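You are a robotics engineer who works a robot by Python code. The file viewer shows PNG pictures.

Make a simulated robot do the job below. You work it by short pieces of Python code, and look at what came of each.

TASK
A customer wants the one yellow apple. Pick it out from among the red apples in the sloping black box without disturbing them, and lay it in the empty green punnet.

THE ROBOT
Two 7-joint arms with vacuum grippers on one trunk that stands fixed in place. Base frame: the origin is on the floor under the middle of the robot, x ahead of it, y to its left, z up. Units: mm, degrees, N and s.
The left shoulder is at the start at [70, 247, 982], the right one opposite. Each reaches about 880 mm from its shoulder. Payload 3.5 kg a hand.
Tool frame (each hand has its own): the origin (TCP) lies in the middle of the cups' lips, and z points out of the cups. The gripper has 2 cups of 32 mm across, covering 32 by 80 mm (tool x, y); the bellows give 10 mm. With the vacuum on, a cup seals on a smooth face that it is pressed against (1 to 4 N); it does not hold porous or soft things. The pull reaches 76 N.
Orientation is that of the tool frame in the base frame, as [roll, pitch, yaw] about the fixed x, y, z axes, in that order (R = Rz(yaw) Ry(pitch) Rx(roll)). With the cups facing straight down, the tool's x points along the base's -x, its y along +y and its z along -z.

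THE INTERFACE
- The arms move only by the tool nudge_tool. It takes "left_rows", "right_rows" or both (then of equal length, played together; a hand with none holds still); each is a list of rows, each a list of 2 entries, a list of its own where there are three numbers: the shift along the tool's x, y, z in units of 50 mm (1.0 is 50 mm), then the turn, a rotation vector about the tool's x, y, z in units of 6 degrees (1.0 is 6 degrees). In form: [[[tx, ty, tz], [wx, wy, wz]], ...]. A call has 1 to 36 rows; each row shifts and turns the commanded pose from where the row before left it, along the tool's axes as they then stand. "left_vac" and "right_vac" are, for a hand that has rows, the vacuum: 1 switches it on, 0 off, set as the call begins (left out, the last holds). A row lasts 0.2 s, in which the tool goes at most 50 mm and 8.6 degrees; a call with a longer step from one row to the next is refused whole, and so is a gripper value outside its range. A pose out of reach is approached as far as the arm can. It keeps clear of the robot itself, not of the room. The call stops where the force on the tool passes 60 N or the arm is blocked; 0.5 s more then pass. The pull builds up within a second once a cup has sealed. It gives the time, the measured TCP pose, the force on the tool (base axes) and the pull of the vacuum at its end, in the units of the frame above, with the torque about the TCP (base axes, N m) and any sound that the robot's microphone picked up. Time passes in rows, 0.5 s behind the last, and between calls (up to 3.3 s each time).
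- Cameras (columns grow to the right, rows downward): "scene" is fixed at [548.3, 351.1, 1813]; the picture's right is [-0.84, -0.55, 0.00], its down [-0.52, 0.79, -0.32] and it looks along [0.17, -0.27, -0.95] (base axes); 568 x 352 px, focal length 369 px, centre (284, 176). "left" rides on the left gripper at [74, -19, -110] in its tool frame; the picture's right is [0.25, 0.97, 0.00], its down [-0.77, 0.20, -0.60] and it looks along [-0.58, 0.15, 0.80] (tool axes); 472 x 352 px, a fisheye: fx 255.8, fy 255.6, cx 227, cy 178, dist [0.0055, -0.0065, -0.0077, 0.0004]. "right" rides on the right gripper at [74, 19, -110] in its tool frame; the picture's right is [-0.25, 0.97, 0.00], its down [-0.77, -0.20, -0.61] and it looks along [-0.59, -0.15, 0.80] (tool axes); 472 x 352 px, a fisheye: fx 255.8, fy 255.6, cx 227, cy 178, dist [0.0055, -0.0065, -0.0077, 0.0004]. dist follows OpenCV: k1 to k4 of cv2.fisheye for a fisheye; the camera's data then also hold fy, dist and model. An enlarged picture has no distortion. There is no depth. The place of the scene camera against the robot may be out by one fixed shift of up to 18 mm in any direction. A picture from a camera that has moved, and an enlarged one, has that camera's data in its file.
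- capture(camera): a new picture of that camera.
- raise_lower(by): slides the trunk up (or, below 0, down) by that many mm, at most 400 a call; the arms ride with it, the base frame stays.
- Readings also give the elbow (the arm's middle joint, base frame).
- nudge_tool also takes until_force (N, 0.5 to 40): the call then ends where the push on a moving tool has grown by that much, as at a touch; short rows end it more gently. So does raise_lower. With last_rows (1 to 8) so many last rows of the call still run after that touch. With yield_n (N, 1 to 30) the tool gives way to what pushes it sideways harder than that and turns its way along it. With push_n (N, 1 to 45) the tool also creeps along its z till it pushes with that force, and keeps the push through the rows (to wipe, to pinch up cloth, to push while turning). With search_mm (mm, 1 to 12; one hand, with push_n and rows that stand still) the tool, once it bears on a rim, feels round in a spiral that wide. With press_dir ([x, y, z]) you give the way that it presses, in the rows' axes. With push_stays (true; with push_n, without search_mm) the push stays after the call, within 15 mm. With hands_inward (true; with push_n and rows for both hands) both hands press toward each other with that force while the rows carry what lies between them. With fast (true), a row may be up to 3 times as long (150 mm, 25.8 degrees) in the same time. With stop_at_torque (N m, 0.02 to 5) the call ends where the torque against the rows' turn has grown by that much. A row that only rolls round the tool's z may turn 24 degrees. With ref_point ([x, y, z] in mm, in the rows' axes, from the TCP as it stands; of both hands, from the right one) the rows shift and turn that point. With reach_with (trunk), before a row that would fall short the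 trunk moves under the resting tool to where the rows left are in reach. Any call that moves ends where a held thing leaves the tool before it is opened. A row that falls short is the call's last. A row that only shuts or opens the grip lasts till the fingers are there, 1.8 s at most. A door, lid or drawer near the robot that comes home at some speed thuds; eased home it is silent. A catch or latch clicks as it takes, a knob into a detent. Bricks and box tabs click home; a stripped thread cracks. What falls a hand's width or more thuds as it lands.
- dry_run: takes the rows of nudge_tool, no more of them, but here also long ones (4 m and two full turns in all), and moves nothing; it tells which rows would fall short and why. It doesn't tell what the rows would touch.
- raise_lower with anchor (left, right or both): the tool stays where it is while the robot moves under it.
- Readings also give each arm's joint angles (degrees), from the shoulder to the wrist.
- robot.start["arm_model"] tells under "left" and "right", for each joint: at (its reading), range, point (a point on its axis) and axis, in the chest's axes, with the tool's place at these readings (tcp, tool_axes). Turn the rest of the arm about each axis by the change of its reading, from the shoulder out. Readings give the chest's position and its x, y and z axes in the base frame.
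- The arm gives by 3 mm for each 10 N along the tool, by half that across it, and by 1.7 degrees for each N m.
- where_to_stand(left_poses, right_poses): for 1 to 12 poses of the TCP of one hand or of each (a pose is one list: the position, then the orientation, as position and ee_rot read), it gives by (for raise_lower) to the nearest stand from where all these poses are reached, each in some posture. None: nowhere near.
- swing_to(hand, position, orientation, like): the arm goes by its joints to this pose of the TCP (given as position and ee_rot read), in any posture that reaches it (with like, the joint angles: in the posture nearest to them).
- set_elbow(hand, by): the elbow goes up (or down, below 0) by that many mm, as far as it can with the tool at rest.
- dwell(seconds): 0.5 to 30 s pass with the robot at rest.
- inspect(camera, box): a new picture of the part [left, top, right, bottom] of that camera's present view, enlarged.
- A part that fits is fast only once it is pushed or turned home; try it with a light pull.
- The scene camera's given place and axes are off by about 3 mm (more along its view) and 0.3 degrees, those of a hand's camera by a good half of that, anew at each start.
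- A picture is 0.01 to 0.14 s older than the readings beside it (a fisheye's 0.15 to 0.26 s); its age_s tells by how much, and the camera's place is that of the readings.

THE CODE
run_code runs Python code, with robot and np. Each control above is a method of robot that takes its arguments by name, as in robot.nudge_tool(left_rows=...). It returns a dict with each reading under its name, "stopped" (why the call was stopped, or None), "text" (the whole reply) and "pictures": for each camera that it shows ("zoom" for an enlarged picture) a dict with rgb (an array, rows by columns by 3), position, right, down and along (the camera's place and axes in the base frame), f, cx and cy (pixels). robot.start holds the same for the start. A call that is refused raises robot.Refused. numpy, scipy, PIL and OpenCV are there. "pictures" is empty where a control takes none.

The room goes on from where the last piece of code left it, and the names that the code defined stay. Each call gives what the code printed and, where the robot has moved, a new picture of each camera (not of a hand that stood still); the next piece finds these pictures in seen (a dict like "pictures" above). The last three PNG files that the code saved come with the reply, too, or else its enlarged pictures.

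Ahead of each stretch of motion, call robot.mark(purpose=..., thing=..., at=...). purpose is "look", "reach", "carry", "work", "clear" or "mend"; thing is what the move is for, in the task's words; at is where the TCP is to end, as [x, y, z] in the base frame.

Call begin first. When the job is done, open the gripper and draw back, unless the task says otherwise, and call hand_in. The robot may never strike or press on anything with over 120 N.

Request:
begin()

```text
The code runs in /workdir/runs/start0.
t: 0.0
left_position: [508.9, 379.2, 1197.5]
left_ee_rot: [180.0, 0.0, -180.0]
left_wrist_force: [-0.3, -0.9, -0.3]
left_wrist_torque: [0.0, 0.03, -0.03]
left_pull: 0.1
left_joint angles: [162.7, 11.7, -14.0, 61.8, -38.1, -100.8, 20.7]
left_elbow: [200.8, 326.2, 1304.2]
right_position: [453.3, -68.5, 1140.6]
right_ee_rot: [179.8, -0.1, 180.0]
right_wrist_force: [-0.3, 0.9, 0.2]
right_wrist_torque: [-0.03, 0.02, 0.02]
right_pull: 0.1
right_joint angles: [168.9, -3.4, 34.5, 83.2, 38.9, -84.5, -4.2]
right_elbow: [162.7, -204.4, 1326.6]
trunk travel left (down, up): [-478.0, 362.0]
chest position: [0.5, 0.5, 981.6]
chest axes: [[1.0, 0.0, -0.0001], [0.0, 1.0, -0.0001], [0.0001, 0.0001, 1.0]]
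at 0 s; pictures: scene, right, left
```

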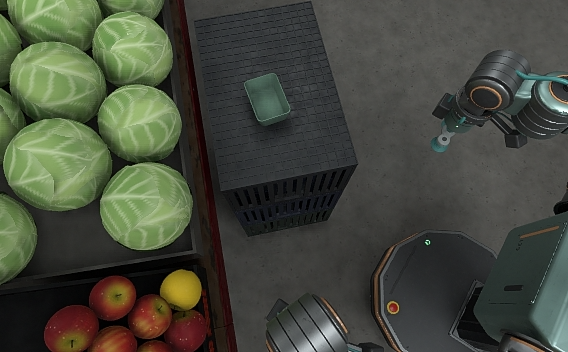

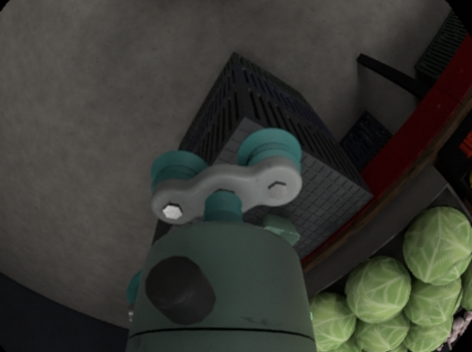

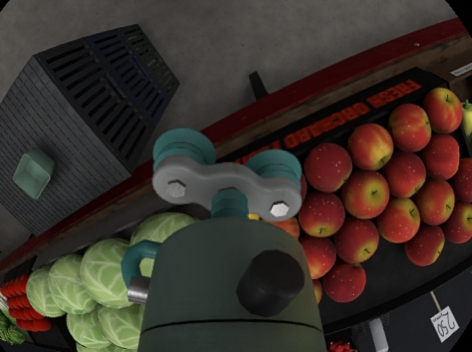

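```python
import numpy as np, cv2
from PIL import Image
np.set_printoptions(precision=3, suppress=True)
S=robot.start
print(S.keys())
for k,p in S['pictures'].items():
    print(k,{a:b for a,b in p.items() if a!='rgb'})
print(S['arm_model'])
z1=robot.inspect(camera='scene',box=[120,240,240,352])
z2=robot.inspect(camera='scene',box=[220,55,320,145])
z3=robot.inspect(camera='left',box=[200,130,380,310])
for z in (z1,z2,z3):
    print({a:(b if a!='rgb' else b.shape) for a,b in z['pictures']['zoom'].items()})
```

```text
dict_keys(['stopped', 'text', 't', 'left_position', 'left_ee_rot', 'left_wrist_force', 'left_wrist_torque', 'left_pull', 'left_joint angles', 'left_elbow', 'right_position', 'right_ee_rot', 'right_wrist_force', 'right_wrist_torque', 'right_pull', 'right_joint angles', 'right_elbow', 'trunk travel left (down, up)', 'chest position', 'chest axes', 'pictures', 'arm_model'])
scene {'position': array([ 548.3,  351.1, 1813. ]), 'right': array([-0.837, -0.548,  0.   ]), 'down': array([-0.52 ,  0.793, -0.317]), 'along': array([ 0.174, -0.265, -0.948]), 'f': 369.4, 'cx': 284.0, 'cy': 176.0, 'age_s': 0.04}
right {'position': array([ 379.6,  -48.7, 1249.9]), 'right': array([0.254, 0.967, 0.002]), 'down': array([ 0.771, -0.203,  0.603]), 'along': array([ 0.583, -0.152, -0.798]), 'f': 255.8, 'cx': 227.0, 'cy': 178.0, 'fy': 255.6, 'dist': array([ 0.005, -0.006, -0.008,  0.   ]), 'model': 'fisheye', 'age_s': 0.214}
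left {'position': array([ 435.7,  358.7, 1309.9]), 'right': array([-0.253,  0.968, -0.001]), 'down': array([0.771, 0.202, 0.604]), 'along': array([ 0.584,  0.152, -0.797]), 'f': 255.8, 'cx': 227.0, 'cy': 178.0, 'fy': 255.6, 'dist': array([ 0.005, -0.006, -0.008,  0.   ]), 'model': 'fisheye', 'age_s': 0.232}
{'left': {'at': [162.7, 11.66, -13.99, 61.75, -38.12, -100.78, 20.7], 'range': [[-66.0, 170.0], [-23.0, 147.0], [-147.0, 147.0], [2.0, 144.0], [-84.0, 84.0], [-115.0, 115.0], [-172.0, 172.0]], 'point': [[69.9, 174.1, 0.1], [69.9, 246.6, 0.1], [101.1, 268.2, 100.3], [202.2, 326.1, 323.8], [437.8, 406.1, 392.0], [509.2, 379.1, 406.6], [509.2, 379.1, 351.6]], 'axis': [[0.0, -1.0, -0.0001], [-0.9548, 0.0, 0.2973], [-0.2912, -0.202, -0.9351], [-0.2891, 0.9503, -0.1153], [-0.1752, 0.0659, 0.9823], [-0.3535, -0.9354, -0.0003], [-0.0002, -0.0002, 1.0]], 'slides': [False, False, False, False, False, False, False], 'tcp': [509.2, 379.1, 216.6], 'tool_axes': [[-1.0, 0.0, -0.0002], [0.0, 1.0, 0.0002], [0.0002, 0.0002, -1.0]]}, 'right': {'at': [168.92, -3.37, 34.53, 83.25, 38.85, -84.51, -4.18], 'range': [[-66.0, 170.0], [-23.0, 147.0], [-147.0, 147.0], [2.0, 144.0], [-84.0, 84.0], [-115.0, 115.0], [-172.0, 172.0]], 'point': [[69.9, -174.3, 0.1], [69.9, -246.8, 0.1], [90.4, -240.5, 105.0], [163.3, -208.3, 344.1], [376.0, -62.9, 356.0], [453.1, -68.5, 348.5], [453.1, -68.5, 293.5]], 'axis': [[0.0, -1.0, -0.0001], [0.9814, 0.0, -0.1921], [0.1917, 0.0587, 0.9797], [-0.5656, 0.8224, 0.0614], [-0.0961, 0.0083, -0.9953], [-0.0733, -0.9973, -0.0012], [-0.0007, 0.0013, -1.0]], 'slides': [False, False, False, False, False, False, False], 'tcp': [453.0, -68.3, 158.5], 'tool_axes': [[-1.0, 0.0004, 0.0007], [0.0004, 1.0, 0.0013], [-0.0007, 0.0013, -1.0]]}}
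{'position': array([ 548.3,  351.1, 1813. ]), 'right': array([-0.837, -0.548,  0.   ]), 'down': array([-0.52 ,  0.793, -0.317]), 'along': array([ 0.174, -0.265, -0.948]), 'f': 1160.8, 'cx': 610.9, 'cy': -201.1, 'age_s': 0.04, 'rgb': (352, 568, 3)}
{'position': array([ 548.3,  351.1, 1813. ]), 'right': array([-0.837, -0.548,  0.   ]), 'down': array([-0.52 ,  0.793, -0.317]), 'along': array([ 0.174, -0.265, -0.948]), 'f': 1444.6, 'cx': 338.8, 'cy': 473.2, 'age_s': 0.04, 'rgb': (352, 568, 3)}
{'position': array([ 435.7,  358.7, 1309.9]), 'right': array([-0.253,  0.968, -0.001]), 'down': array([0.771, 0.202, 0.604]), 'along': array([ 0.584,  0.152, -0.797]), 'f': 535.3, 'cx': 62.1, 'cy': 116.9, 'age_s': 0.232, 'rgb': (472, 472, 3)}
at 0 s; pictures: 002_zoom.png, 003_zoom.png, 004_zoom.png
```

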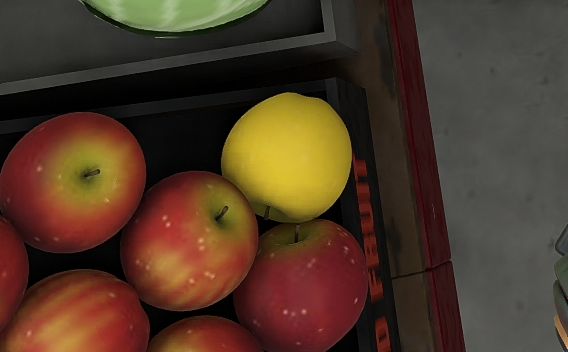

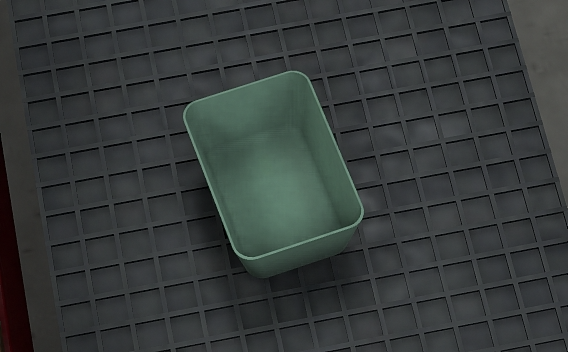

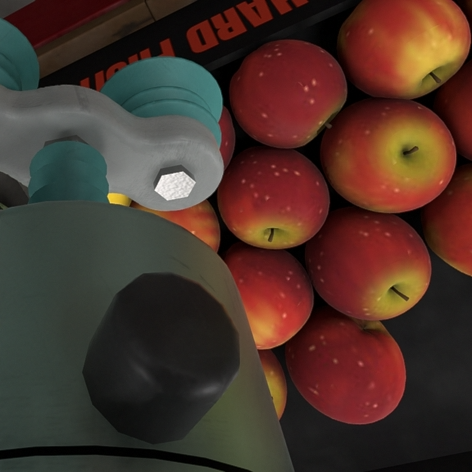

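```python
from scipy.spatial.transform import Rotation as Rot
def ray(p,u,v):
    if p.get('model')=='fisheye':
        K=np.array([[p['f'],0,p['cx']],[0,p['fy'],p['cy']],[0,0,1.]])
        xd=(u-p['cx'])/p['f']; yd=(v-p['cy'])/p['fy']
        td=np.hypot(xd,yd); k=p['dist']; t=td
        for _ in range(30):
            t=td/(1+k[0]*t**2+k[1]*t**4+k[2]*t**6+k[3]*t**8)
        d=np.array([xd/td*np.sin(t),yd/td*np.sin(t),np.cos(t)])
    else:
        d=np.array([(u-p['cx'])/p['f'],(v-p['cy'])/p.get('fy',p['f']),1.])
    w=d[0]*np.array(p['right'])+d[1]*np.array(p['down'])+d[2]*np.array(p['along'])
    return np.array(p['position'],float),w/np.linalg.norm(w)
def proj(p,X):
    d=np.array(X,float)-p['position']
    c=np.array([d@p['right'],d@p['down'],d@p['along']])
    if p.get('model')=='fisheye':
        r=np.hypot(c[0],c[1]);t=np.arctan2(r,c[2]);k=p['dist']
        td=t*(1+k[0]*t**2+k[1]*t**4+k[2]*t**6+k[3]*t**8)
        return np.array([p['cx']+p['f']*td*c[0]/r,p['cy']+p['fy']*td*c[1]/r])
    return np.array([p['cx']+p['f']*c[0]/c[2],p['cy']+p['f']*c[1]/c[2]])
def tri(rays):
    A=np.zeros((3,3));b=np.zeros(3)
    for o,d in rays:
        M=np.eye(3)-np.outer(d,d);A+=M;b+=M@o
    X=np.linalg.solve(A,b)
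    return X,[float(np.linalg.norm(np.cross(X-o,d))) for o,d in rays]
def atz(r,z):
    o,d=r;return o+d*(z-o[2])/d[2]
def zoom(cam,box):
    return robot.inspect(camera=cam,box=box)['pictures']['zoom']
Z1=z1['pictures']['zoom'];Z2=z2['pictures']['zoom'];Z3=z3['pictures']['zoom']
Z4=zoom('left',[0,135,75,210])
Z5=zoom('right',[245,195,320,270])
Z6=zoom('scene',[0,220,230,352])
```

```text
at 0 s; pictures: 005_zoom.png, 006_zoom.png, 007_zoom.png
```

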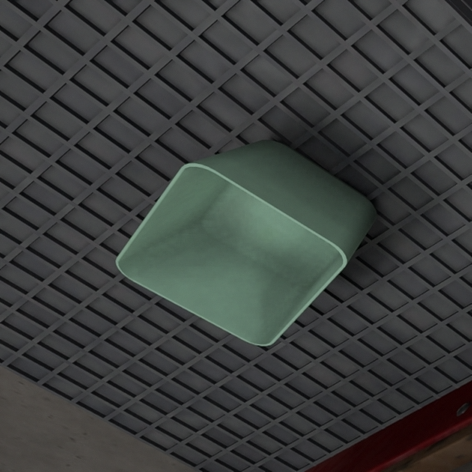

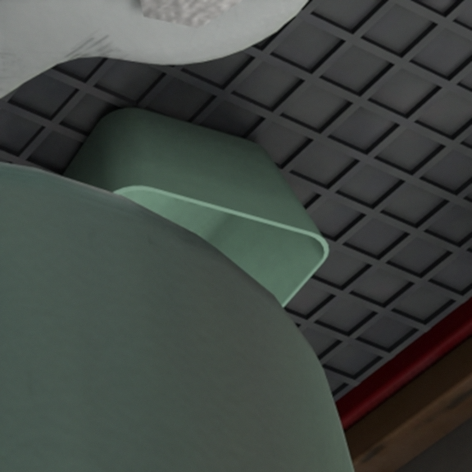

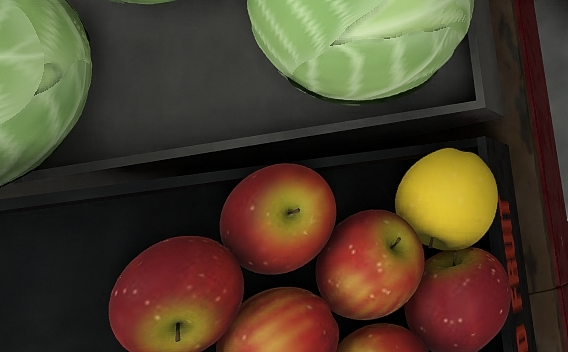

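```python
for nm,p in (('Z4',Z4),('Z5',Z5)): print(nm,{a:(b if a!='rgb' else b.shape) for a,b in p.items()})
sc=[(187,107),(301,73),(362,219),(243,258)]
lc=[(267,345),(117,264),(188,164),(346,258)]
for s in range(4):
    print('shift',s)
    for i in range(4):
        print(tri([ray(Z2,*sc[i]),ray(Z4,*lc[(i+s)%4])]))
for i in range(4):
    print(tri([ray(Z2,*sc[i]),ray(Z5,326,247)]),tri([ray(Z2,*sc[i]),ray(Z5,128,187)]))
for z in (850,900,950,1000,1050): 
    r=ray(Z1,287,157); X=atz(r,z); print(X, np.linalg.norm(X-r[0])*np.arccos(ray(Z1,222,157)[1]@ray(Z1,352,157)[1]), proj(S['pictures']['left'],X))
```

```text
Z4 {'position': array([ 435.7,  358.7, 1309.9]), 'right': array([-0.253,  0.968, -0.001]), 'down': array([0.771, 0.202, 0.604]), 'along': array([ 0.584,  0.152, -0.797]), 'f': 813.8, 'cx': 1021.0, 'cy': 261.1, 'age_s': 0.232, 'rgb': (472, 472, 3)}
Z5 {'position': array([ 379.6,  -48.7, 1249.9]), 'right': array([0.254, 0.967, 0.002]), 'down': array([ 0.771, -0.203,  0.603]), 'along': array([ 0.583, -0.152, -0.798]), 'f': 1439.9, 'cx': -101.7, 'cy': -96.5, 'age_s': 0.214, 'rgb': (472, 472, 3)}
shift 0
(array([983.791, -91.9  , 859.343]), [6.842942447378254, 6.842942447378256])
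(array([ 926.812, -168.142,  858.682]), [3.2808551261314762, 3.2808551261314594])
(array([817.412, -84.977, 866.115]), [3.3538255208772854, 3.3538255208773196])
(array([873.576,  -9.12 , 865.078]), [5.523370509521926, 5.5233705095220165])
shift 1
(array([ 942.68 , -119.144,  874.314]), [41.90308458808966, 41.90308458808971])
(array([1000.609, -283.538,  659.279]), [4.619912324221281, 4.619912324221152])
(array([818.577, -16.278, 915.405]), [49.09255168945609, 49.092551689456116])
(array([831.84 ,  35.019, 984.687]), [3.362357799473095, 3.362357799473197])
shift 2
(array([ 998.655, -200.065,  714.915]), [58.07668703929825, 58.07668703929836])
(array([ 983.186, -165.29 ,  752.021]), [61.52942442934429, 61.52942442934416])
(array([ 790.011,   21.708, 1014.793]), [41.97108782642279, 41.971087826422924])
(array([805.099,  12.404, 991.791]), [31.8244585918139, 31.824458591813936])
shift 3
(array([1076.751, -183.137,  657.893]), [10.751916197031608, 10.751916197031491])
(array([922.241, -93.915, 907.794]), [49.91079689111941, 49.91079689111943])
(array([786.561, -25.857, 985.174]), [8.0589757773068, 8.058975777306935])
(array([830.726, -31.659, 889.645]), [41.752448419920654, 41.75244841992084])
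(array([929.076, -34.687, 877.658]), [58.38072754440879, 58.38072754440852]) (array([1002.873, -109.502,  744.406]), [43.68106227341994, 43.681062273420224])
(array([835.841, -49.851, 960.248]), [67.75667680006018, 67.75667680006012]) (array([ 884.619, -111.548,  862.605]), [57.23064615985869, 57.23064615985883])
(array([777.075, -24.392, 958.746]), [20.822692680824957, 20.822692680824872]) (array([808.029, -74.53 , 880.118]), [6.54640156218369, 6.5464015621838225])
(array([862.823,  -3.314, 879.291]), [5.40913665010347, 5.409136650103438]) (array([907.972, -62.48 , 776.699]), [14.474984868631239, 14.474984868630946])
[775.455 473.006 850.   ] 99.53514783451017 [238.016 181.314]
[763.661 466.676 900.   ] 94.36717546511713 [237.471 191.06 ]
[751.866 460.347 950.   ] 89.19920309572406 [236.808 202.665]
[ 740.072  454.017 1000.   ] 84.031230726331 [235.989 216.654]
[ 728.278  447.688 1050.   ] 78.86325835693796 [234.958 233.731]
at 0 s; pictures: none, as the robot has not moved
```

```python
Z7=zoom('scene',[410,100,490,160])
Z8=zoom('scene',[205,145,375,245])
Z9=zoom('left',[20,15,190,185])
print(proj(Z7,[453.3,-68.5-24,1140.6]),proj(Z7,[453.3,-68.5+24,1140.6]),Z7['f'])
```

```text
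[255.981 183.815] [194.08 292.87] 2166.9
at 0 s; pictures: 008_zoom.png, 009_zoom.png, 010_zoom.png
```

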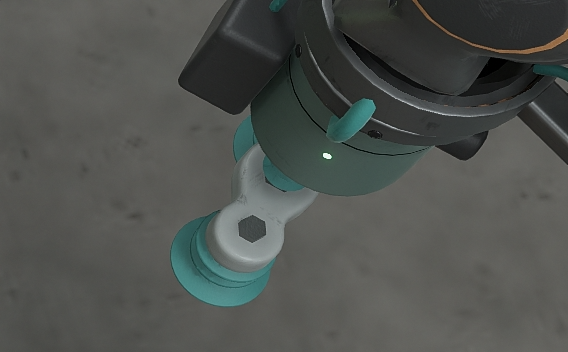

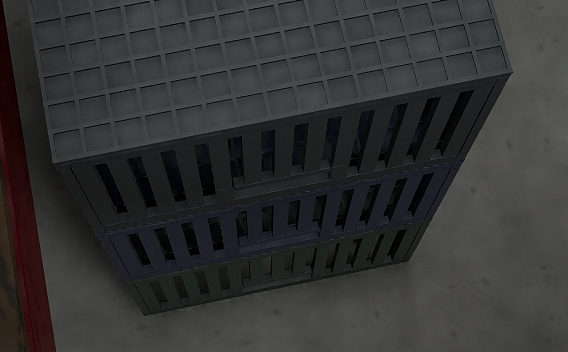

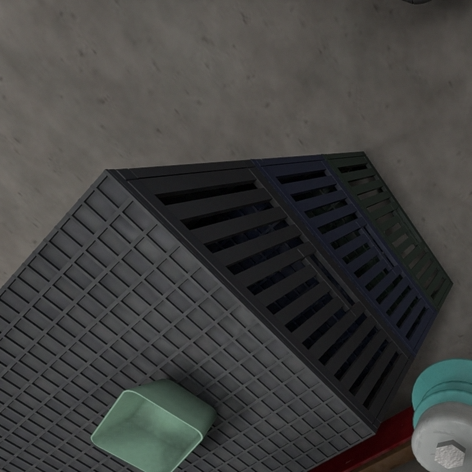

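```python
Z10=zoom('right',[200,35,390,225])
Z11=zoom('left',[225,180,305,260])
Z12=zoom('scene',[150,262,215,320])
```

```text
at 0 s; pictures: 011_zoom.png, 012_zoom.png, 013_zoom.png
```

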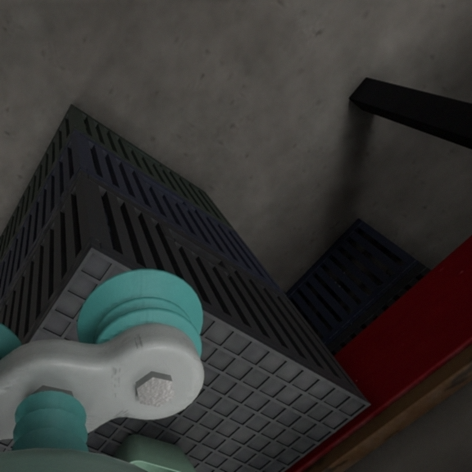

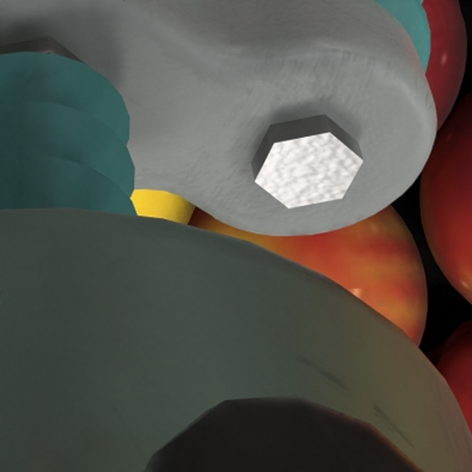

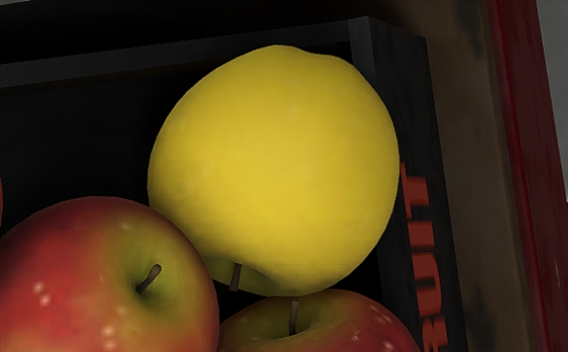

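```python
from scipy.optimize import least_squares
def adj(p,t,w):
    q=dict(p);R=Rot.from_rotvec(np.radians(w)).as_matrix()
    q['position']=np.array(p['position'])+t
    for k in('right','down','along'): q[k]=R@np.array(p[k])
    return q
obs=[ [('s',Z8,512,72),('l',Z9,107,170),('r',Z10,91,247)],
      [('s',Z8,53,163),('l',Z9,376,432),('r',Z10,371,405)],
      [('s',Z8,410,261),('l',Z9,363,152),('r',Z10,72,103)],
      [('s',Z8,144,315),('l',Z9,453,283),('r',Z10,203,190)]]
for i in range(4): obs.append([('s',Z2,*sc[i]),('l',Z4,*lc[i])])
obs[7].append(('r',Z5,326,247))
X0=[tri([ray(p,u,v) for _,p,u,v in o])[0] for o in obs]
def unpack(x): return {'s':(x[0:3],x[3:6]),'l':(x[6:9],x[9:12]),'r':(x[12:15],x[15:18])},x[18:].reshape(-1,3)
def res(x):
    C,X=unpack(x);r=[]
    r+=list(C['s'][0]/10)+list(C['s'][1]/.25)
    for k in 'lr': r+=list(C[k][0]/1.8)+list(C[k][1]/.2)
    for i,o in enumerate(obs):
        for c,p,u,v in o:
            s=1.2 if i<4 else p['f']/700*2
            r+=list((proj(adj(p,*C[c]),X[i])-[u,v])/s)
    r+=[X[2][2]/3,X[3][2]/3]
    r+=list((proj(adj(Z7,*C['s']),[453.3,-44.5,1140.6])-[220.5,259])/3)
    return np.array(r)
sol=least_squares(res,np.r_[np.zeros(18),np.ravel(X0)])
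C,XX=unpack(sol.x);print(C);print(XX);print(sol.fun)
def SC(p): return adj(p,*C['s'])
def ymask(p):
    h=cv2.cvtColor(p['rgb'].astype(np.uint8),cv2.COLOR_RGB2HSV)
    m=((h[...,0]>=20)&(h[...,0]<=34)&(h[...,1]>150)&(h[...,2]>45)).astype(np.uint8)
    m=cv2.morphologyEx(m,cv2.MORPH_OPEN,np.ones((5,5),np.uint8))
    n,l,st,ce=cv2.connectedComponentsWithStats(m);i=1+np.argmax(st[1:,4])
    return (l==i).astype(np.uint8),st[i],ce[i]
m,st,ce=ymask(Z12);print(st,ce)
r=ray(SC(Z12),274,170)
ang=np.arccos(ray(Z12,148,170)[1]@ray(Z12,400,170)[1])
for z in (900,925,950,975,1000,1025,1050):
    X=atz(r,z);D=np.linalg.norm(X-r[0])*ang
    print(X,D,proj(Z11,X),Z11['f']*D/2/np.linalg.norm(X-Z11['position']))
```

```text
{'s': (array([-0.609,  8.137, -9.963]), array([ 0.101, -0.033,  0.086])), 'l': (array([0.446, 0.172, 0.239]), array([ 0.071,  0.052, -0.057])), 'r': (array([-0.06 ,  0.391, -0.429]), array([-0.051, -0.07 ,  0.041]))}
[[ 572.905  -64.599  808.569]
 [ 852.527  218.448  813.047]
 [ 572.985  -65.073    1.02 ]
 [ 854.123  214.958   -1.141]
 [ 973.703  -75.994  868.159]
 [ 915.325 -150.75   869.833]
 [ 808.071  -68.763  878.293]
 [ 867.477    2.409  871.91 ]]
[-0.061  0.814 -0.996  0.406 -0.132  0.344  0.248  0.096  0.133  0.354
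  0.262 -0.287 -0.033  0.217 -0.238 -0.256 -0.35   0.205  0.204 -0.282
  0.2   -0.055  0.172 -0.01   0.038  0.299 -0.444  0.998 -0.2   -0.493
 -0.853  0.001  0.309 -0.63  -0.888 -0.254  0.635  0.126 -0.084 -0.175
  0.83   1.114 -0.839  0.366 -0.333 -0.265  0.824 -0.256  0.244  0.249
  0.729 -0.214  0.197  0.208 -0.479 -0.473 -0.122 -0.365  0.253 -0.067
  0.34  -0.38  -0.233  0.197]
[  147    45   253   287 48573] [279.036 172.334]
[761.206 475.733 900.   ] 93.71790217954447 [94.372 60.826] 122.92503429574741
[755.295 472.507 925.   ] 91.1233823461398 [93.691 91.393] 124.94449881428157
[749.384 469.282 950.   ] 88.52886251273515 [ 92.944 124.958] 127.08785435927392
[743.473 466.057 975.   ] 85.9343426793305 [ 92.119 161.984] 129.35906921440127
[ 737.562  462.832 1000.   ] 83.33982284592584 [ 91.204 203.035] 131.75946194756696
[ 731.651  459.607 1025.   ] 80.74530301252119 [ 90.185 248.805] 134.28613070782353
[ 725.74   456.382 1050.   ] 78.15078317911653 [ 89.041 300.158] 136.92969032884358
at 0 s; pictures: none, as the robot has not moved
```

```python
PC=XX[4:8].mean(0);print(PC)
def frame(az,tilt,roll=0):
    # tool z leans by tilt from straight down toward azimuth az; roll 0: tool x points back toward the robot/down
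    R0=np.diag([-1.,1,-1])
    return Rot.from_euler('z',az,degrees=True).as_matrix()@Rot.from_euler('y',-tilt,degrees=True).as_matrix()@R0@Rot.from_euler('z',roll,degrees=True).as_matrix()
def rpy(R): return Rot.from_matrix(R).as_euler('xyz',degrees=True)
def pose(p,R): return [float(v) for v in p]+[float(v) for v in rpy(R)]
A=np.array([PC[0],PC[1],855.])
for hand,sy in(('left',247),('right',-247)):
    az=np.degrees(np.arctan2(A[1]-sy,A[0]-70))
    for tilt in (0,20,30,40,45,50,55,60,65,70,80):
        R=frame(az,tilt);p=A-43*R[:,2]
        try:
            r=robot.where_to_stand(**{hand+'_poses':[pose(p,R)]});print(hand,tilt,r['text'])
        except Exception as e: print(hand,tilt,e)
```

```text
[891.144 -73.274 872.049]
left 0 by: None
left 20 by: None
left 30 by: None
left 40 by: None
left 45 by: None
left 50 by: None
left 55 by: None
left 60 by: None
left 65 by: None
left 70 by: None
left 80 by: 0.0
right 0 by: None
right 20 by: None
right 30 by: None
right 40 by: None
right 45 by: None
right 50 by: None
right 55 by: 0.0
right 60 by: 0.0
right 65 by: 0.0
right 70 by: 0.0
right 80 by: -100.0
at 0 s; pictures: scene
```

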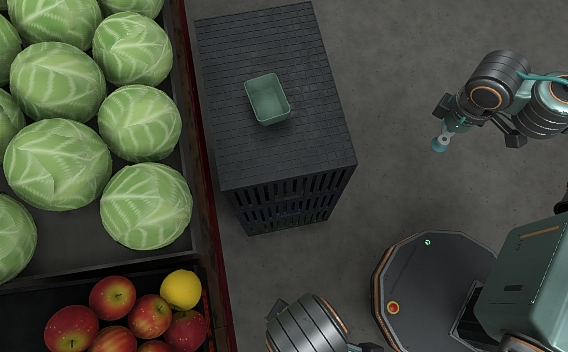

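```python
AM=S['arm_model']
def fk(hand,q,chest=(0.5,0.5,981.6),full=False):
    M=AM[hand];R=np.eye(3);t=np.zeros(3);pts=[]
    for i in range(7):
        a=np.array(M['axis'][i]);a=a/np.linalg.norm(a);p=np.array(M['point'][i])
        pts.append(R@p+t+chest)
        Ri=Rot.from_rotvec(a*np.radians(q[i]-M['at'][i])).as_matrix()
        t=R@(p-Ri@p)+t;R=R@Ri
    P=R@np.array(M['tcp'])+t+chest;RR=R@np.array(M['tool_axes']).T
    return (P,RR,np.array(pts)) if full else (P,RR)
for q4 in (2,5,10,15,20,30,40):
    print(q4,[round(float(np.linalg.norm(np.subtract(*fk('left',[90,0,0,q4,q5,0,0],full=True)[2][[5,1]]))),1) for q5 in(-40,-20,0,20,40)])
print(fk('left',[90,0,0,2,0,0,0],full=True))
print(fk('left',[90,-23,0,2,0,0,0],full=True))
def rows_between(p0,R0,p1,R1,n=1):
    out=[];rv=Rot.from_matrix(R0.T@R1).as_rotvec();R=R0
    for i in range(n):
        d=R.T@(np.array(p1)-p0)/n
        out.append([list(map(float,d/50)),list(map(float,np.degrees(rv)/n/6))])
        R=R@Rot.from_rotvec(rv/n).as_matrix()
    return out
def RM(e): return Rot.from_euler('xyz',e,degrees=True).as_matrix()
pL=np.array(S['left_position']);RL=RM(S['left_ee_rot'])
az=np.degrees(np.arctan2(A[1]-247,A[0]-70))
for tilt in (50,60,70):
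    R=frame(az,tilt);p=A-43*R[:,2]
    r=robot.dry_run(left_rows=rows_between(pL,RL,p,R,4));print(tilt,r['text'])
```

```text
2 [675.8, 687.9, 692.1, 687.9, 675.8]
5 [676.8, 689.0, 693.2, 689.0, 676.9]
10 [677.6, 689.7, 693.9, 689.7, 677.6]
15 [677.1, 689.2, 693.3, 689.2, 677.1]
20 [675.4, 687.3, 691.4, 687.3, 675.4]
30 [668.0, 679.7, 683.7, 679.7, 668.0]
40 [655.6, 666.9, 670.7, 666.9, 655.6]
(array([952.27 , 247.096, 963.487]), array([[-0.035, -0.   ,  0.999],
       [ 0.   ,  1.   ,  0.   ],
       [-0.999,  0.   , -0.035]]), array([[ 70.4  , 174.6  , 981.7  ],
       [ 70.393, 247.1  , 981.705],
       [177.538, 247.055, 981.714],
       [427.669, 247.09 , 950.723],
       [684.713, 247.144, 972.785],
       [762.386, 247.136, 970.135],
       [817.353, 247.122, 968.214]]))
(array([882.163, -97.48 , 963.457]), array([[-0.032,  0.391,  0.92 ],
       [ 0.014,  0.921, -0.39 ],
       [-0.999,  0.   , -0.035]]), array([[ 70.4  , 174.6  , 981.7  ],
       [ 70.393, 247.1  , 981.705],
       [169.003, 205.193, 981.71 ],
       [399.262, 107.493, 950.711],
       [635.895,   7.107, 972.764],
       [707.39 , -23.249, 970.111],
       [757.982, -44.739, 968.188]]))
50 left hand would fall short: row 4 (row 4: the arm is stretched; short by 18.0 mm and 1.0 degrees; no clear posture reaches the last pose from here; with reach_with the robot looks for a place from which the rows are in reach)
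60 every row is in reach
70 every row is in reach
at 0 s; pictures: scene
```

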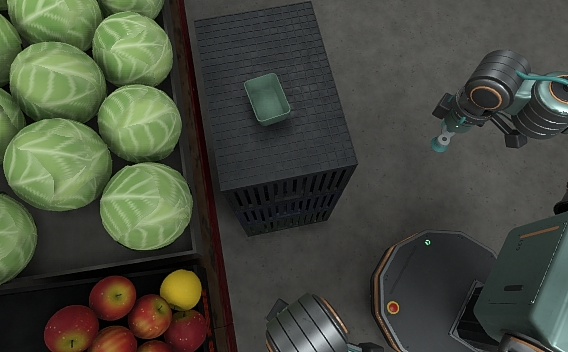

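```python
def LC(p): return adj(p,*C['l'])
def RC(p): return adj(p,*C['r'])
def rrect(cx,cy,z,yaw,a,b,r,n=12):
    pts=[]
    for k,(sx,sy) in enumerate([(1,1),(-1,1),(-1,-1),(1,-1)]):
        for t in np.linspace(k*np.pi/2,(k+1)*np.pi/2,n):
            pts.append([sx*(a-r)+r*np.cos(t),sy*(b-r)+r*np.sin(t)])
    pts=np.array(pts);c,s=np.cos(np.radians(yaw)),np.sin(np.radians(yaw))
    return np.c_[cx+pts[:,0]*c-pts[:,1]*s,cy+pts[:,0]*s+pts[:,1]*c,np.full(len(pts),z)]
def sdr(P,cx,cy,yaw,a,b,r):
    c,s=np.cos(np.radians(yaw)),np.sin(np.radians(yaw));P=np.atleast_2d(P)
    x=(P[:,0]-cx)*c+(P[:,1]-cy)*s;y=-(P[:,0]-cx)*s+(P[:,1]-cy)*c
    qx=abs(x)-(a-r);qy=abs(y)-(b-r)
    return np.hypot(np.maximum(qx,0),np.maximum(qy,0))+np.minimum(np.maximum(qx,qy),0)-r
rimS=[(184,114),(192,102),(240,86),(292,71),(305,78),(334,144),(362,210),(356,224),(304,241),(251,258),(237,250),(210,182)]
rimL=[(192,164),(183,168),(150,214),(117,261),(122,275),(190,311),(258,344),(272,343),(309,303),(346,261),(340,248),(268,205)]
rimR=[(132,187),(225,209),(316,235),(327,250),(304,282)]
def rr(x):
    out=[]
    for p,pts in((SC(Z2),rimS),(LC(Z4),rimL),(RC(Z5),rimR)):
        P=np.array([atz(ray(p,*q),x[2]) for q in pts]);out+=list(sdr(P,x[0],x[1],*x[3:]))
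    return np.array(out)
so=least_squares(rr,[891,-73,872,-37,72,52,12]);RIM=so.x;print(RIM,so.fun)
def draw(p,curves,name,sc_=2):
    im=cv2.resize(np.clip(p['rgb'].astype(float)*1.3,0,255).astype(np.uint8),None,fx=sc_,fy=sc_,interpolation=cv2.INTER_CUBIC)
    for cu in curves:
        q=np.array([proj(p,X) for X in cu])*sc_
        cv2.polylines(im,[np.round(q).astype(np.int32)],True,(255,0,255),1,cv2.LINE_AA)
    Image.fromarray(im).save(name)
cur=[rrect(*RIM),rrect(RIM[0],RIM[1],811,RIM[3],RIM[4]-8,RIM[5]-8,RIM[6])]
draw(LC(Z4),cur,'a.png');draw(SC(Z2),cur,'b.png')
pR=np.array(S['right_position']);RR=RM(S['right_ee_rot'])
def circ(p,R,c,r): return [p+R@(np.array(c)+[r*np.cos(t),r*np.sin(t),0]) for t in np.linspace(0,2*np.pi,40)]
draw(SC(Z7),[circ(pR,RR,[0,24,0],16),circ(pR,RR,[0,24,-20],12),circ(pR,RR,[0,24,-30],5),circ(pR,RR,[0,0,-60],30),circ(pR,RR,[0,0,-90],30),circ(pR,RR,[0,0,-110],38)],'c.png')
```

```text
[891.048 -72.562 872.836 -36.151  68.929  48.331  11.686] [ 0.02   0.088  0.326 -0.644 -1.434 -0.934 -0.758  0.056 -0.595 -0.49
 -0.442 -0.233  0.245  0.365  0.789  0.971  1.685  0.064 -1.441  0.065
  0.399  0.606  0.984 -0.458  0.276  0.292 -0.032 -0.22   0.455]
at 0 s; pictures: a.png, b.png, c.png
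```

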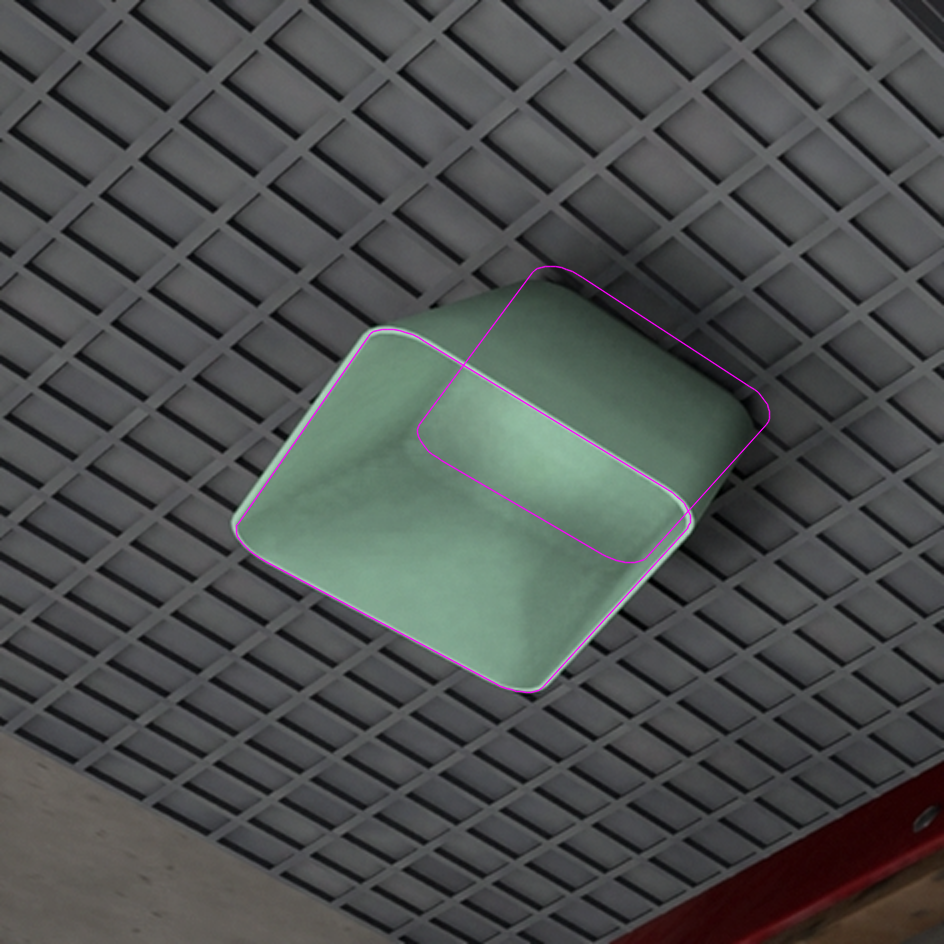

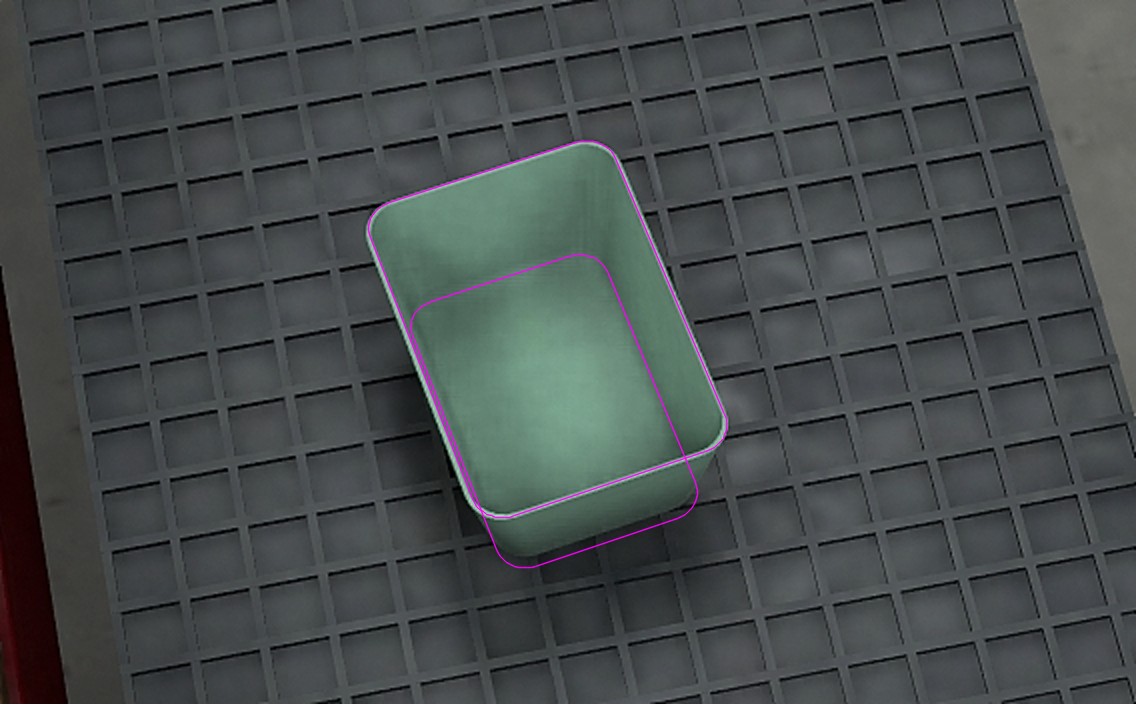

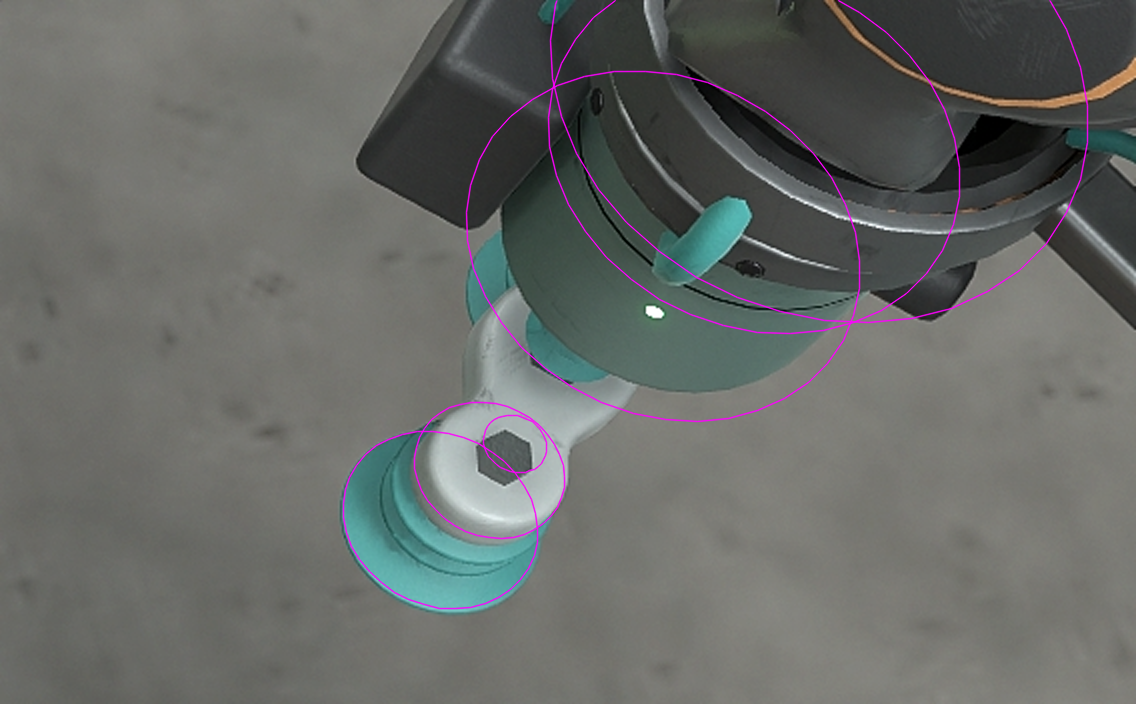

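```python
def ring(c,r,n=20): return np.array([np.array(c)+[r*np.cos(t),r*np.sin(t),0] for t in np.linspace(0,2*np.pi,n,endpoint=False)])
G=np.vstack([ring([0,s*24,z],r) for s in(1,-1) for z,r in((0,16),(-7,13.5),(-14,13),(-19,12),(-24,12),(-28,5))]+[ring([0,0,z],r,32) for z,r in((-20,13),(-40,8),(-55,8),(-62,28),(-75,29),(-90,30),(-105,42),(-130,45))])
def wallpts(RIM):
    out=[]
    for f in np.linspace(0,1,21):
        c=rrect(RIM[0],RIM[1],RIM[2]-60*f,RIM[3],RIM[4]-10*f,RIM[5]-10*f,RIM[6],6);c=np.vstack([c,c[:1]])
        s=np.r_[0,np.cumsum(np.linalg.norm(np.diff(c,axis=0),axis=1))];t=np.arange(0,s[-1],2)
        out.append(np.c_[[np.interp(t,s,c[:,k]) for k in range(3)]].T)
    return np.vstack(out)
from scipy.spatial import cKDTree
WT=cKDTree(wallpts(RIM));SH=np.array([70.4,247.1,981.7])
ax=np.array([np.cos(np.radians(RIM[3])),np.sin(np.radians(RIM[3])),0])
for off in (42,35):
  for lim in (685,690):
    best=[]
    for s in (-10,-5,0,5,10,15):
        Ap=np.array([RIM[0],RIM[1],855])+s*ax
        for tilt in range(56,80,2):
            for az_ in (-35,-28,-21,-14,-7):
                for roll in (-20,-30,-45,-60,-90):
                    R=frame(az_,tilt,roll);p=Ap-R@[0,24,off]
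                    d=np.linalg.norm(p-190*R[:,2]-SH)
                    if d<lim: best.append((round(WT.query(p+G@R.T)[0].min(),1),s,tilt,az_,roll,round(d,1)))
    best.sort(reverse=True);print(off,lim,np.array(best[:6]))
AP=np.array([745,467,968.])
Rp=frame(20,28,-35);pp=AP-Rp@[0,24,43+85]
print(pp,rpy(Rp),np.linalg.norm(pp-190*Rp[:,2]-SH),np.linalg.norm(pp-95*Rp[:,2]-SH))
print(robot.dry_run(left_rows=rows_between(pL,RL,pp,Rp,8)+[[[0,0,1],[0,0,0]]]*2)['text'])
```

```text
42 685 [[ 16.9  15.   70.  -28.  -60.  685. ]
 [ 16.   15.   72.  -28.  -90.  684.5]
 [ 15.6  15.   72.  -21.  -90.  682.8]
 [ 15.6  15.   72.  -28.  -60.  682. ]
 [ 15.3  15.   72.  -35.  -45.  683.7]
 [ 15.3  15.   70.  -28.  -45.  683.2]]
42 690 [[ 18.9  15.   68.  -21.  -90.  689.3]
 [ 17.8  15.   68.  -28.  -60.  688.3]
 [ 17.7  15.   70.  -21.  -90.  685.9]
 [ 17.5  15.   66.  -28.  -45.  689.8]
 [ 17.4  15.   68.  -35.  -45.  689.4]
 [ 16.9  15.   70.  -28.  -60.  685. ]]
35 685 [[ 15.2  10.   76.  -35.  -60.  683.3]
 [ 14.3  10.   74.  -28.  -90.  683.8]
 [ 14.    5.   72.  -14.  -90.  682.1]
 [ 14.    5.   70.  -21.  -60.  682.1]
 [ 14.    5.   70.  -21.  -90.  682.9]
 [ 13.8   5.   68.  -28.  -45.  683.2]]
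35 690 [[ 16.8  10.   70.  -28.  -90.  689.4]
 [ 16.3   5.   68.  -14.  -90.  688.3]
 [ 16.1  10.   72.  -35.  -60.  687.8]
 [ 16.   10.   74.  -35.  -90.  689.6]
 [ 16.   10.   68.  -28.  -60.  690. ]
 [ 15.7  10.   74.  -35.  -60.  685.4]]
[ 706.677  432.13  1087.48 ] [-163.04    22.617 -121.584] 635.5390824352354 646.581061427209
every row is in reach
at 0 s; pictures: scene
```

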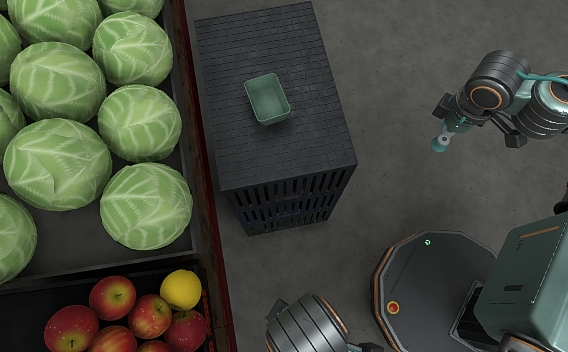

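```python
def rows_from(poses):
    out=[]
    for (p0,R0),(p1,R1) in zip(poses[:-1],poses[1:]):
        out.append([list(map(float,R0.T@(np.array(p1)-p0)/50)),list(map(float,np.degrees(Rot.from_matrix(R0.T@R1).as_rotvec())/6))])
    return out
def slerp(R0,R1,s): return R0@Rot.from_rotvec(Rot.from_matrix(R0.T@R1).as_rotvec()*s).as_matrix()
def ease(t): t=np.clip(t,0,1);return t*t*(3-2*t)
def bez(P,s):
    P=[np.array(p,float) for p in P]
    while len(P)>1: P=[a*(1-s)+b*s for a,b in zip(P[:-1],P[1:])]
    return P[0]
def mx(rows): return max(np.linalg.norm(r[0]) for r in rows)*50,max(np.linalg.norm(r[1]) for r in rows)*6
Rp=frame(20,28,-45);pp=AP-Rp@[0,24,43+80]
n=14
path=[(bez([pL,pp-70*Rp[:,2],pp],ease(i/n)),slerp(RL,Rp,ease(i/n))) for i in range(n+1)]
rows=rows_from(path);print(mx(rows));d=robot.dry_run(left_rows=rows)['text'];print(d)
if 'every row' in d:
    robot.mark(purpose='reach',thing='yellow apple',at=[float(v) for v in pp])
    r=robot.nudge_tool(left_rows=rows);print(r['text'],pp)
    Y1=zoom('left',[190,45,320,175]);Y2=zoom('scene',[120,240,240,352])
```

```text
(np.float64(28.327158621791508), np.float64(7.466244882022604))
every row is in reach
t: 3.3
left_position: [711.4, 437.7, 1083.7]
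left_ee_rot: [-159.4, 19.5, -111.4]
left_wrist_force: [0.4, -0.7, -0.1]
left_wrist_torque: [-0.03, 0.0, -0.01]
left_pull: 0.0
left_joint angles: [142.6, 8.4, -16.8, 55.7, -4.9, -58.2, 52.3]
left_elbow: [307.9, 308.9, 1246.2]
right_position: [453.4, -68.3, 1140.5]
right_ee_rot: [179.9, -0.1, 180.0]
right_wrist_force: [0.0, 0.1, -0.5]
right_wrist_torque: [0.0, 0.02, 0.0]
right_pull: 0.0
right_joint angles: [168.9, -3.4, 34.5, 83.2, 38.8, -84.5, -4.2]
right_elbow: [163.5, -207.5, 1326.8]
left joints allow a turn about the tool's z of: [290.0, -190.0]
trunk travel left (down, up): [-478.0, 362.0]
chest position: [0.5, 0.5, 981.6]
chest axes: [[1.0, 0.0, -0.0001], [0.0, 1.0, -0.0001], [0.0001, 0.0001, 1.0]] [ 710.622  436.428 1084.57 ]
at 3 s; pictures: scene, left, 045_zoom.png, 046_zoom.png
```

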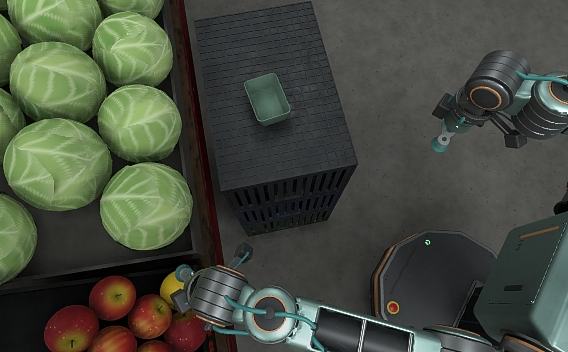

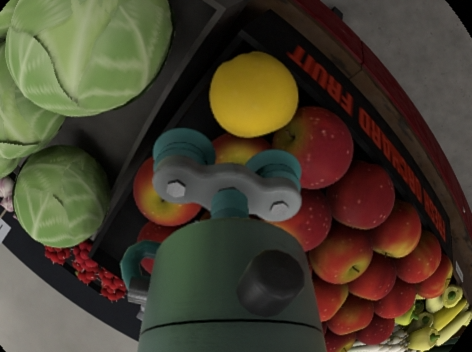

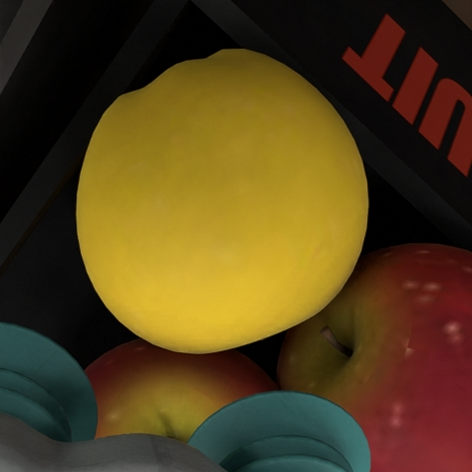

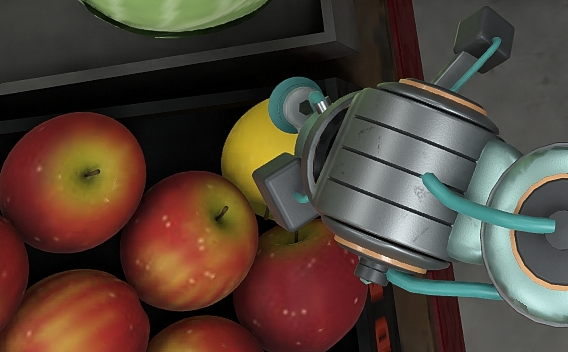

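```python
def contour(p):
    m,st,ce=ymask(p);c=max(cv2.findContours(m,cv2.RETR_EXTERNAL,cv2.CHAIN_APPROX_NONE)[0],key=len)[:,0,:].astype(float)
    return c[::12]
cS=contour(Z12);cS=cS[~((cS[:,0]<290)&(cS[:,1]>205))];cL=contour(Y1)
RS=[ray(SC(Z12),*q) for q in cS]+[ray(Y1,*q) for q in cL]
O=np.array([a for a,b in RS]);D=np.array([b for a,b in RS])
so=least_squares(lambda x:np.linalg.norm(np.cross(x[:3]-O,D),axis=1)-x[3],[745,467,968,43]);print('sphere',so.x,so.fun.std(),abs(so.fun).max())
SP=so.x
for nm,sl in(('scene',slice(0,len(cS))),('left',slice(len(cS),None))): print(nm,(so.fun[sl]+SP[3]).mean(),(so.fun[sl]+SP[3]).min(),(so.fun[sl]+SP[3]).max())
print('box inner corner',tri([ray(SC(Z12),349,41),ray(Y1,190,0)]))
print('red stem tip',tri([ray(SC(Z12),295,303),ray(Y1,326,332)]))
Y3=zoom('left',[130,10,360,200])
def sil(p,c,r):
    d=c-p['position'];L=np.linalg.norm(d);d/=L;a=np.cross(d,[1,0,0]);a/=np.linalg.norm(a);b=np.cross(d,a);rr_=r*L/np.sqrt(L*L-r*r)
    return [c+rr_*(a*np.cos(t)+b*np.sin(t)) for t in np.linspace(0,2*np.pi,60)]
cup=circ(SP[:3],Rp,[0,0,-np.sqrt(SP[3]**2-256)],16)
draw(Y1,[sil(Y1,SP[:3],SP[3]),cup],'a.png',1.5);draw(SC(Z12),[sil(SC(Z12),SP[:3],SP[3]),cup],'b.png',1.5);draw(Y3,[],'c.png',1.5)
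pc=np.array(r['left_position']);Rc=RM(r['left_ee_rot']);print('apple in tool',Rc.T@(SP[:3]-pc))
```

```text
sphere [748.136 470.61  953.127  44.627] 2.593993083068935 11.540757745416911
scene 45.43635446427143 42.38812403027791 56.16772743442735
left 43.99498431661955 40.15277547032225 46.72718487831275
box inner corner (array([761.169, 419.446, 924.858]), [0.5909698565740563, 0.5909698565740495])
red stem tip (array([710.744, 496.831, 974.106]), [0.6611330389516024, 0.6611330389515884])
apple in tool [  2.067  27.702 136.785]
at 3 s; pictures: a.png, b.png, c.png
```

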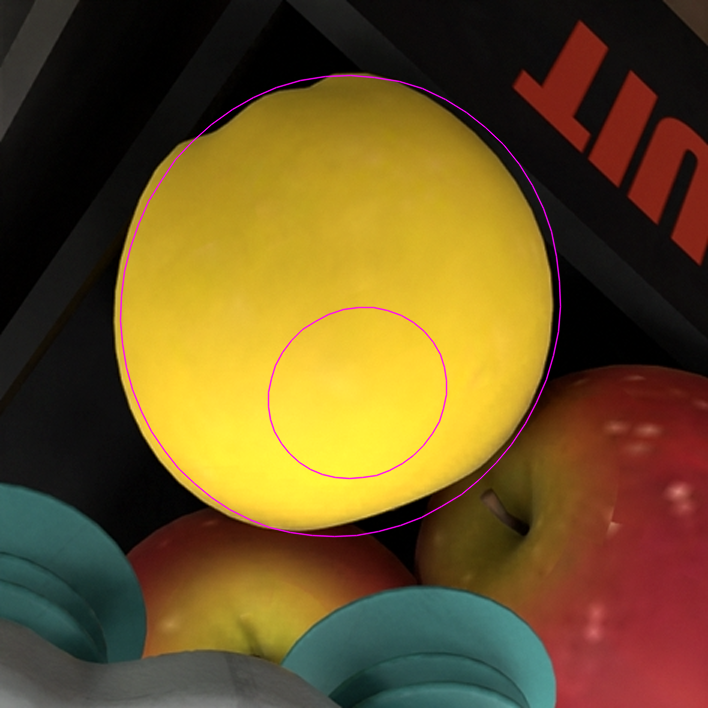

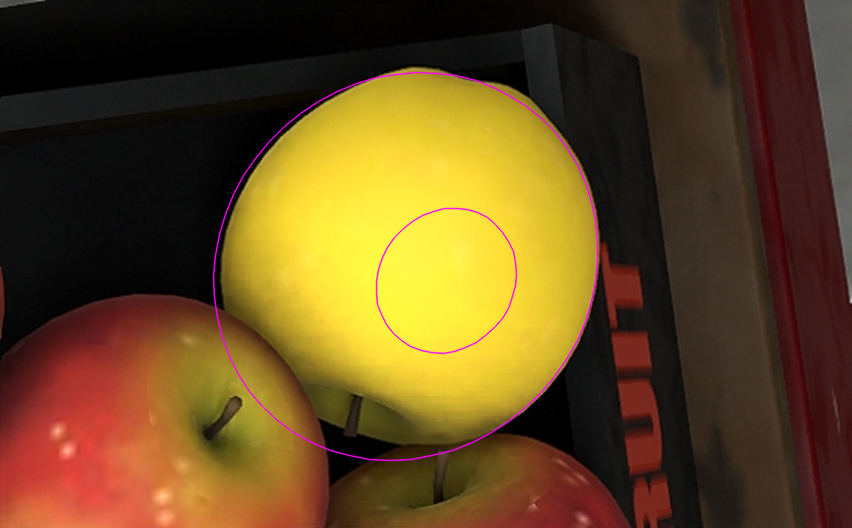

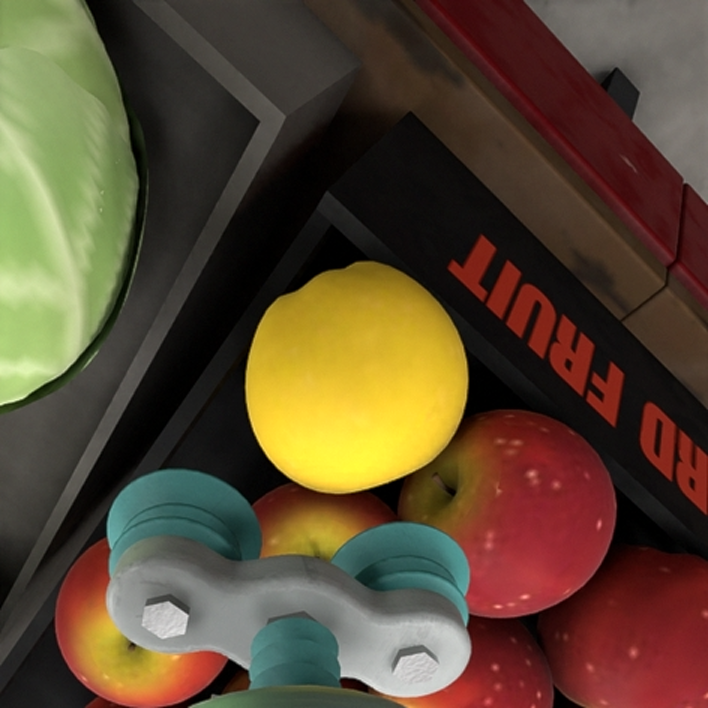

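```python
def fits(RS,x0):
    O=np.array([a for a,b in RS]);D=np.array([b for a,b in RS])
    so=least_squares(lambda x:np.linalg.norm(np.cross(x[:3]-O,D),axis=1)-x[3],x0);return so.x,so.fun.std()
cS2=cS[cS[:,1]<296]
SP,e=fits([ray(SC(Z12),*q) for q in list(cS2)+[(215,281),(250,292),(280,296)]]+[ray(Y1,*q) for q in cL],SP);print(SP,e)
R2,e=fits([ray(SC(Z1),*q) for q in [(325,220),(355,240),(368,280),(357,322),(335,344),(262,345),(238,320)]]+[ray(Y3,u/1.5,v/1.5) for u,v in[(515,410),(575,430),(610,480),(612,530),(580,587),(520,614),(400,500),(420,462)]],[690,530,955,43]);print('R2',R2,e)
R1,e=fits([ray(SC(Z1),*q) for q in [(195,171),(235,185),(257,225),(245,272),(215,301),(175,311),(138,293),(121,252),(132,210),(160,181)]]+[ray(Y1,*q) for q in[(87,370),(110,349),(135,339),(240,351),(265,372),(277,388)]],[780,550,975,43]);print('R1',R1,e)
for Q in (R1,R2):
    v=Q[:3]-SP[:3];print(np.linalg.norm(v),v/np.linalg.norm(v),'dot with -toolz',-Rc[:,2]@v/np.linalg.norm(v))
# slope of the side wall's rim
def plane(p,a,b):
    o,d1=ray(p,*a);_,d2=ray(p,*b);n=np.cross(d1,d2);return n/np.linalg.norm(n)
dd=np.cross(plane(SC(Z6),(478,147),(0,209)),plane(Y3,(334/1.5,224/1.5),(160/1.5,470/1.5)));dd/=np.linalg.norm(dd);print('side rim dir',dd,np.degrees(np.arcsin(dd[2])))
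print('apple in tool',Rc.T@(SP[:3]-pc))
ptouch=SP[:3]-Rc@[0,24,SP[3]-8];Gw=ptouch+G@Rc.T
for Q in (R1,R2): print('clear',np.linalg.norm(Gw-Q[:3],axis=1).min()-Q[3])
# check of the hand camera against its own cups
Y4=zoom('left',[140,110,320,230]);draw(Y4,[circ(pc,Rc,[0,24,0],16),circ(pc,Rc,[0,-24,0],16)],'a.png',2)
```

```text
[747.245 467.494 958.033  43.103] 1.093238438880651
R2 [688.04  527.824 956.963  43.272] 0.8174952723635516
R1 [759.345 537.768 997.159  41.971] 0.5425347420366592
81.3362194343153 [0.149 0.864 0.481] dot with -toolz 0.21832643318086728
84.53360743944214 [-0.7    0.714 -0.013] dot with -toolz 0.18210660546122906
side rim dir [0.486 0.514 0.707] 44.96838796958909
apple in tool [  3.471  25.409 131.556]
clear 23.84960580228384
clear 26.74846441568208
at 3 s; pictures: a.png
```

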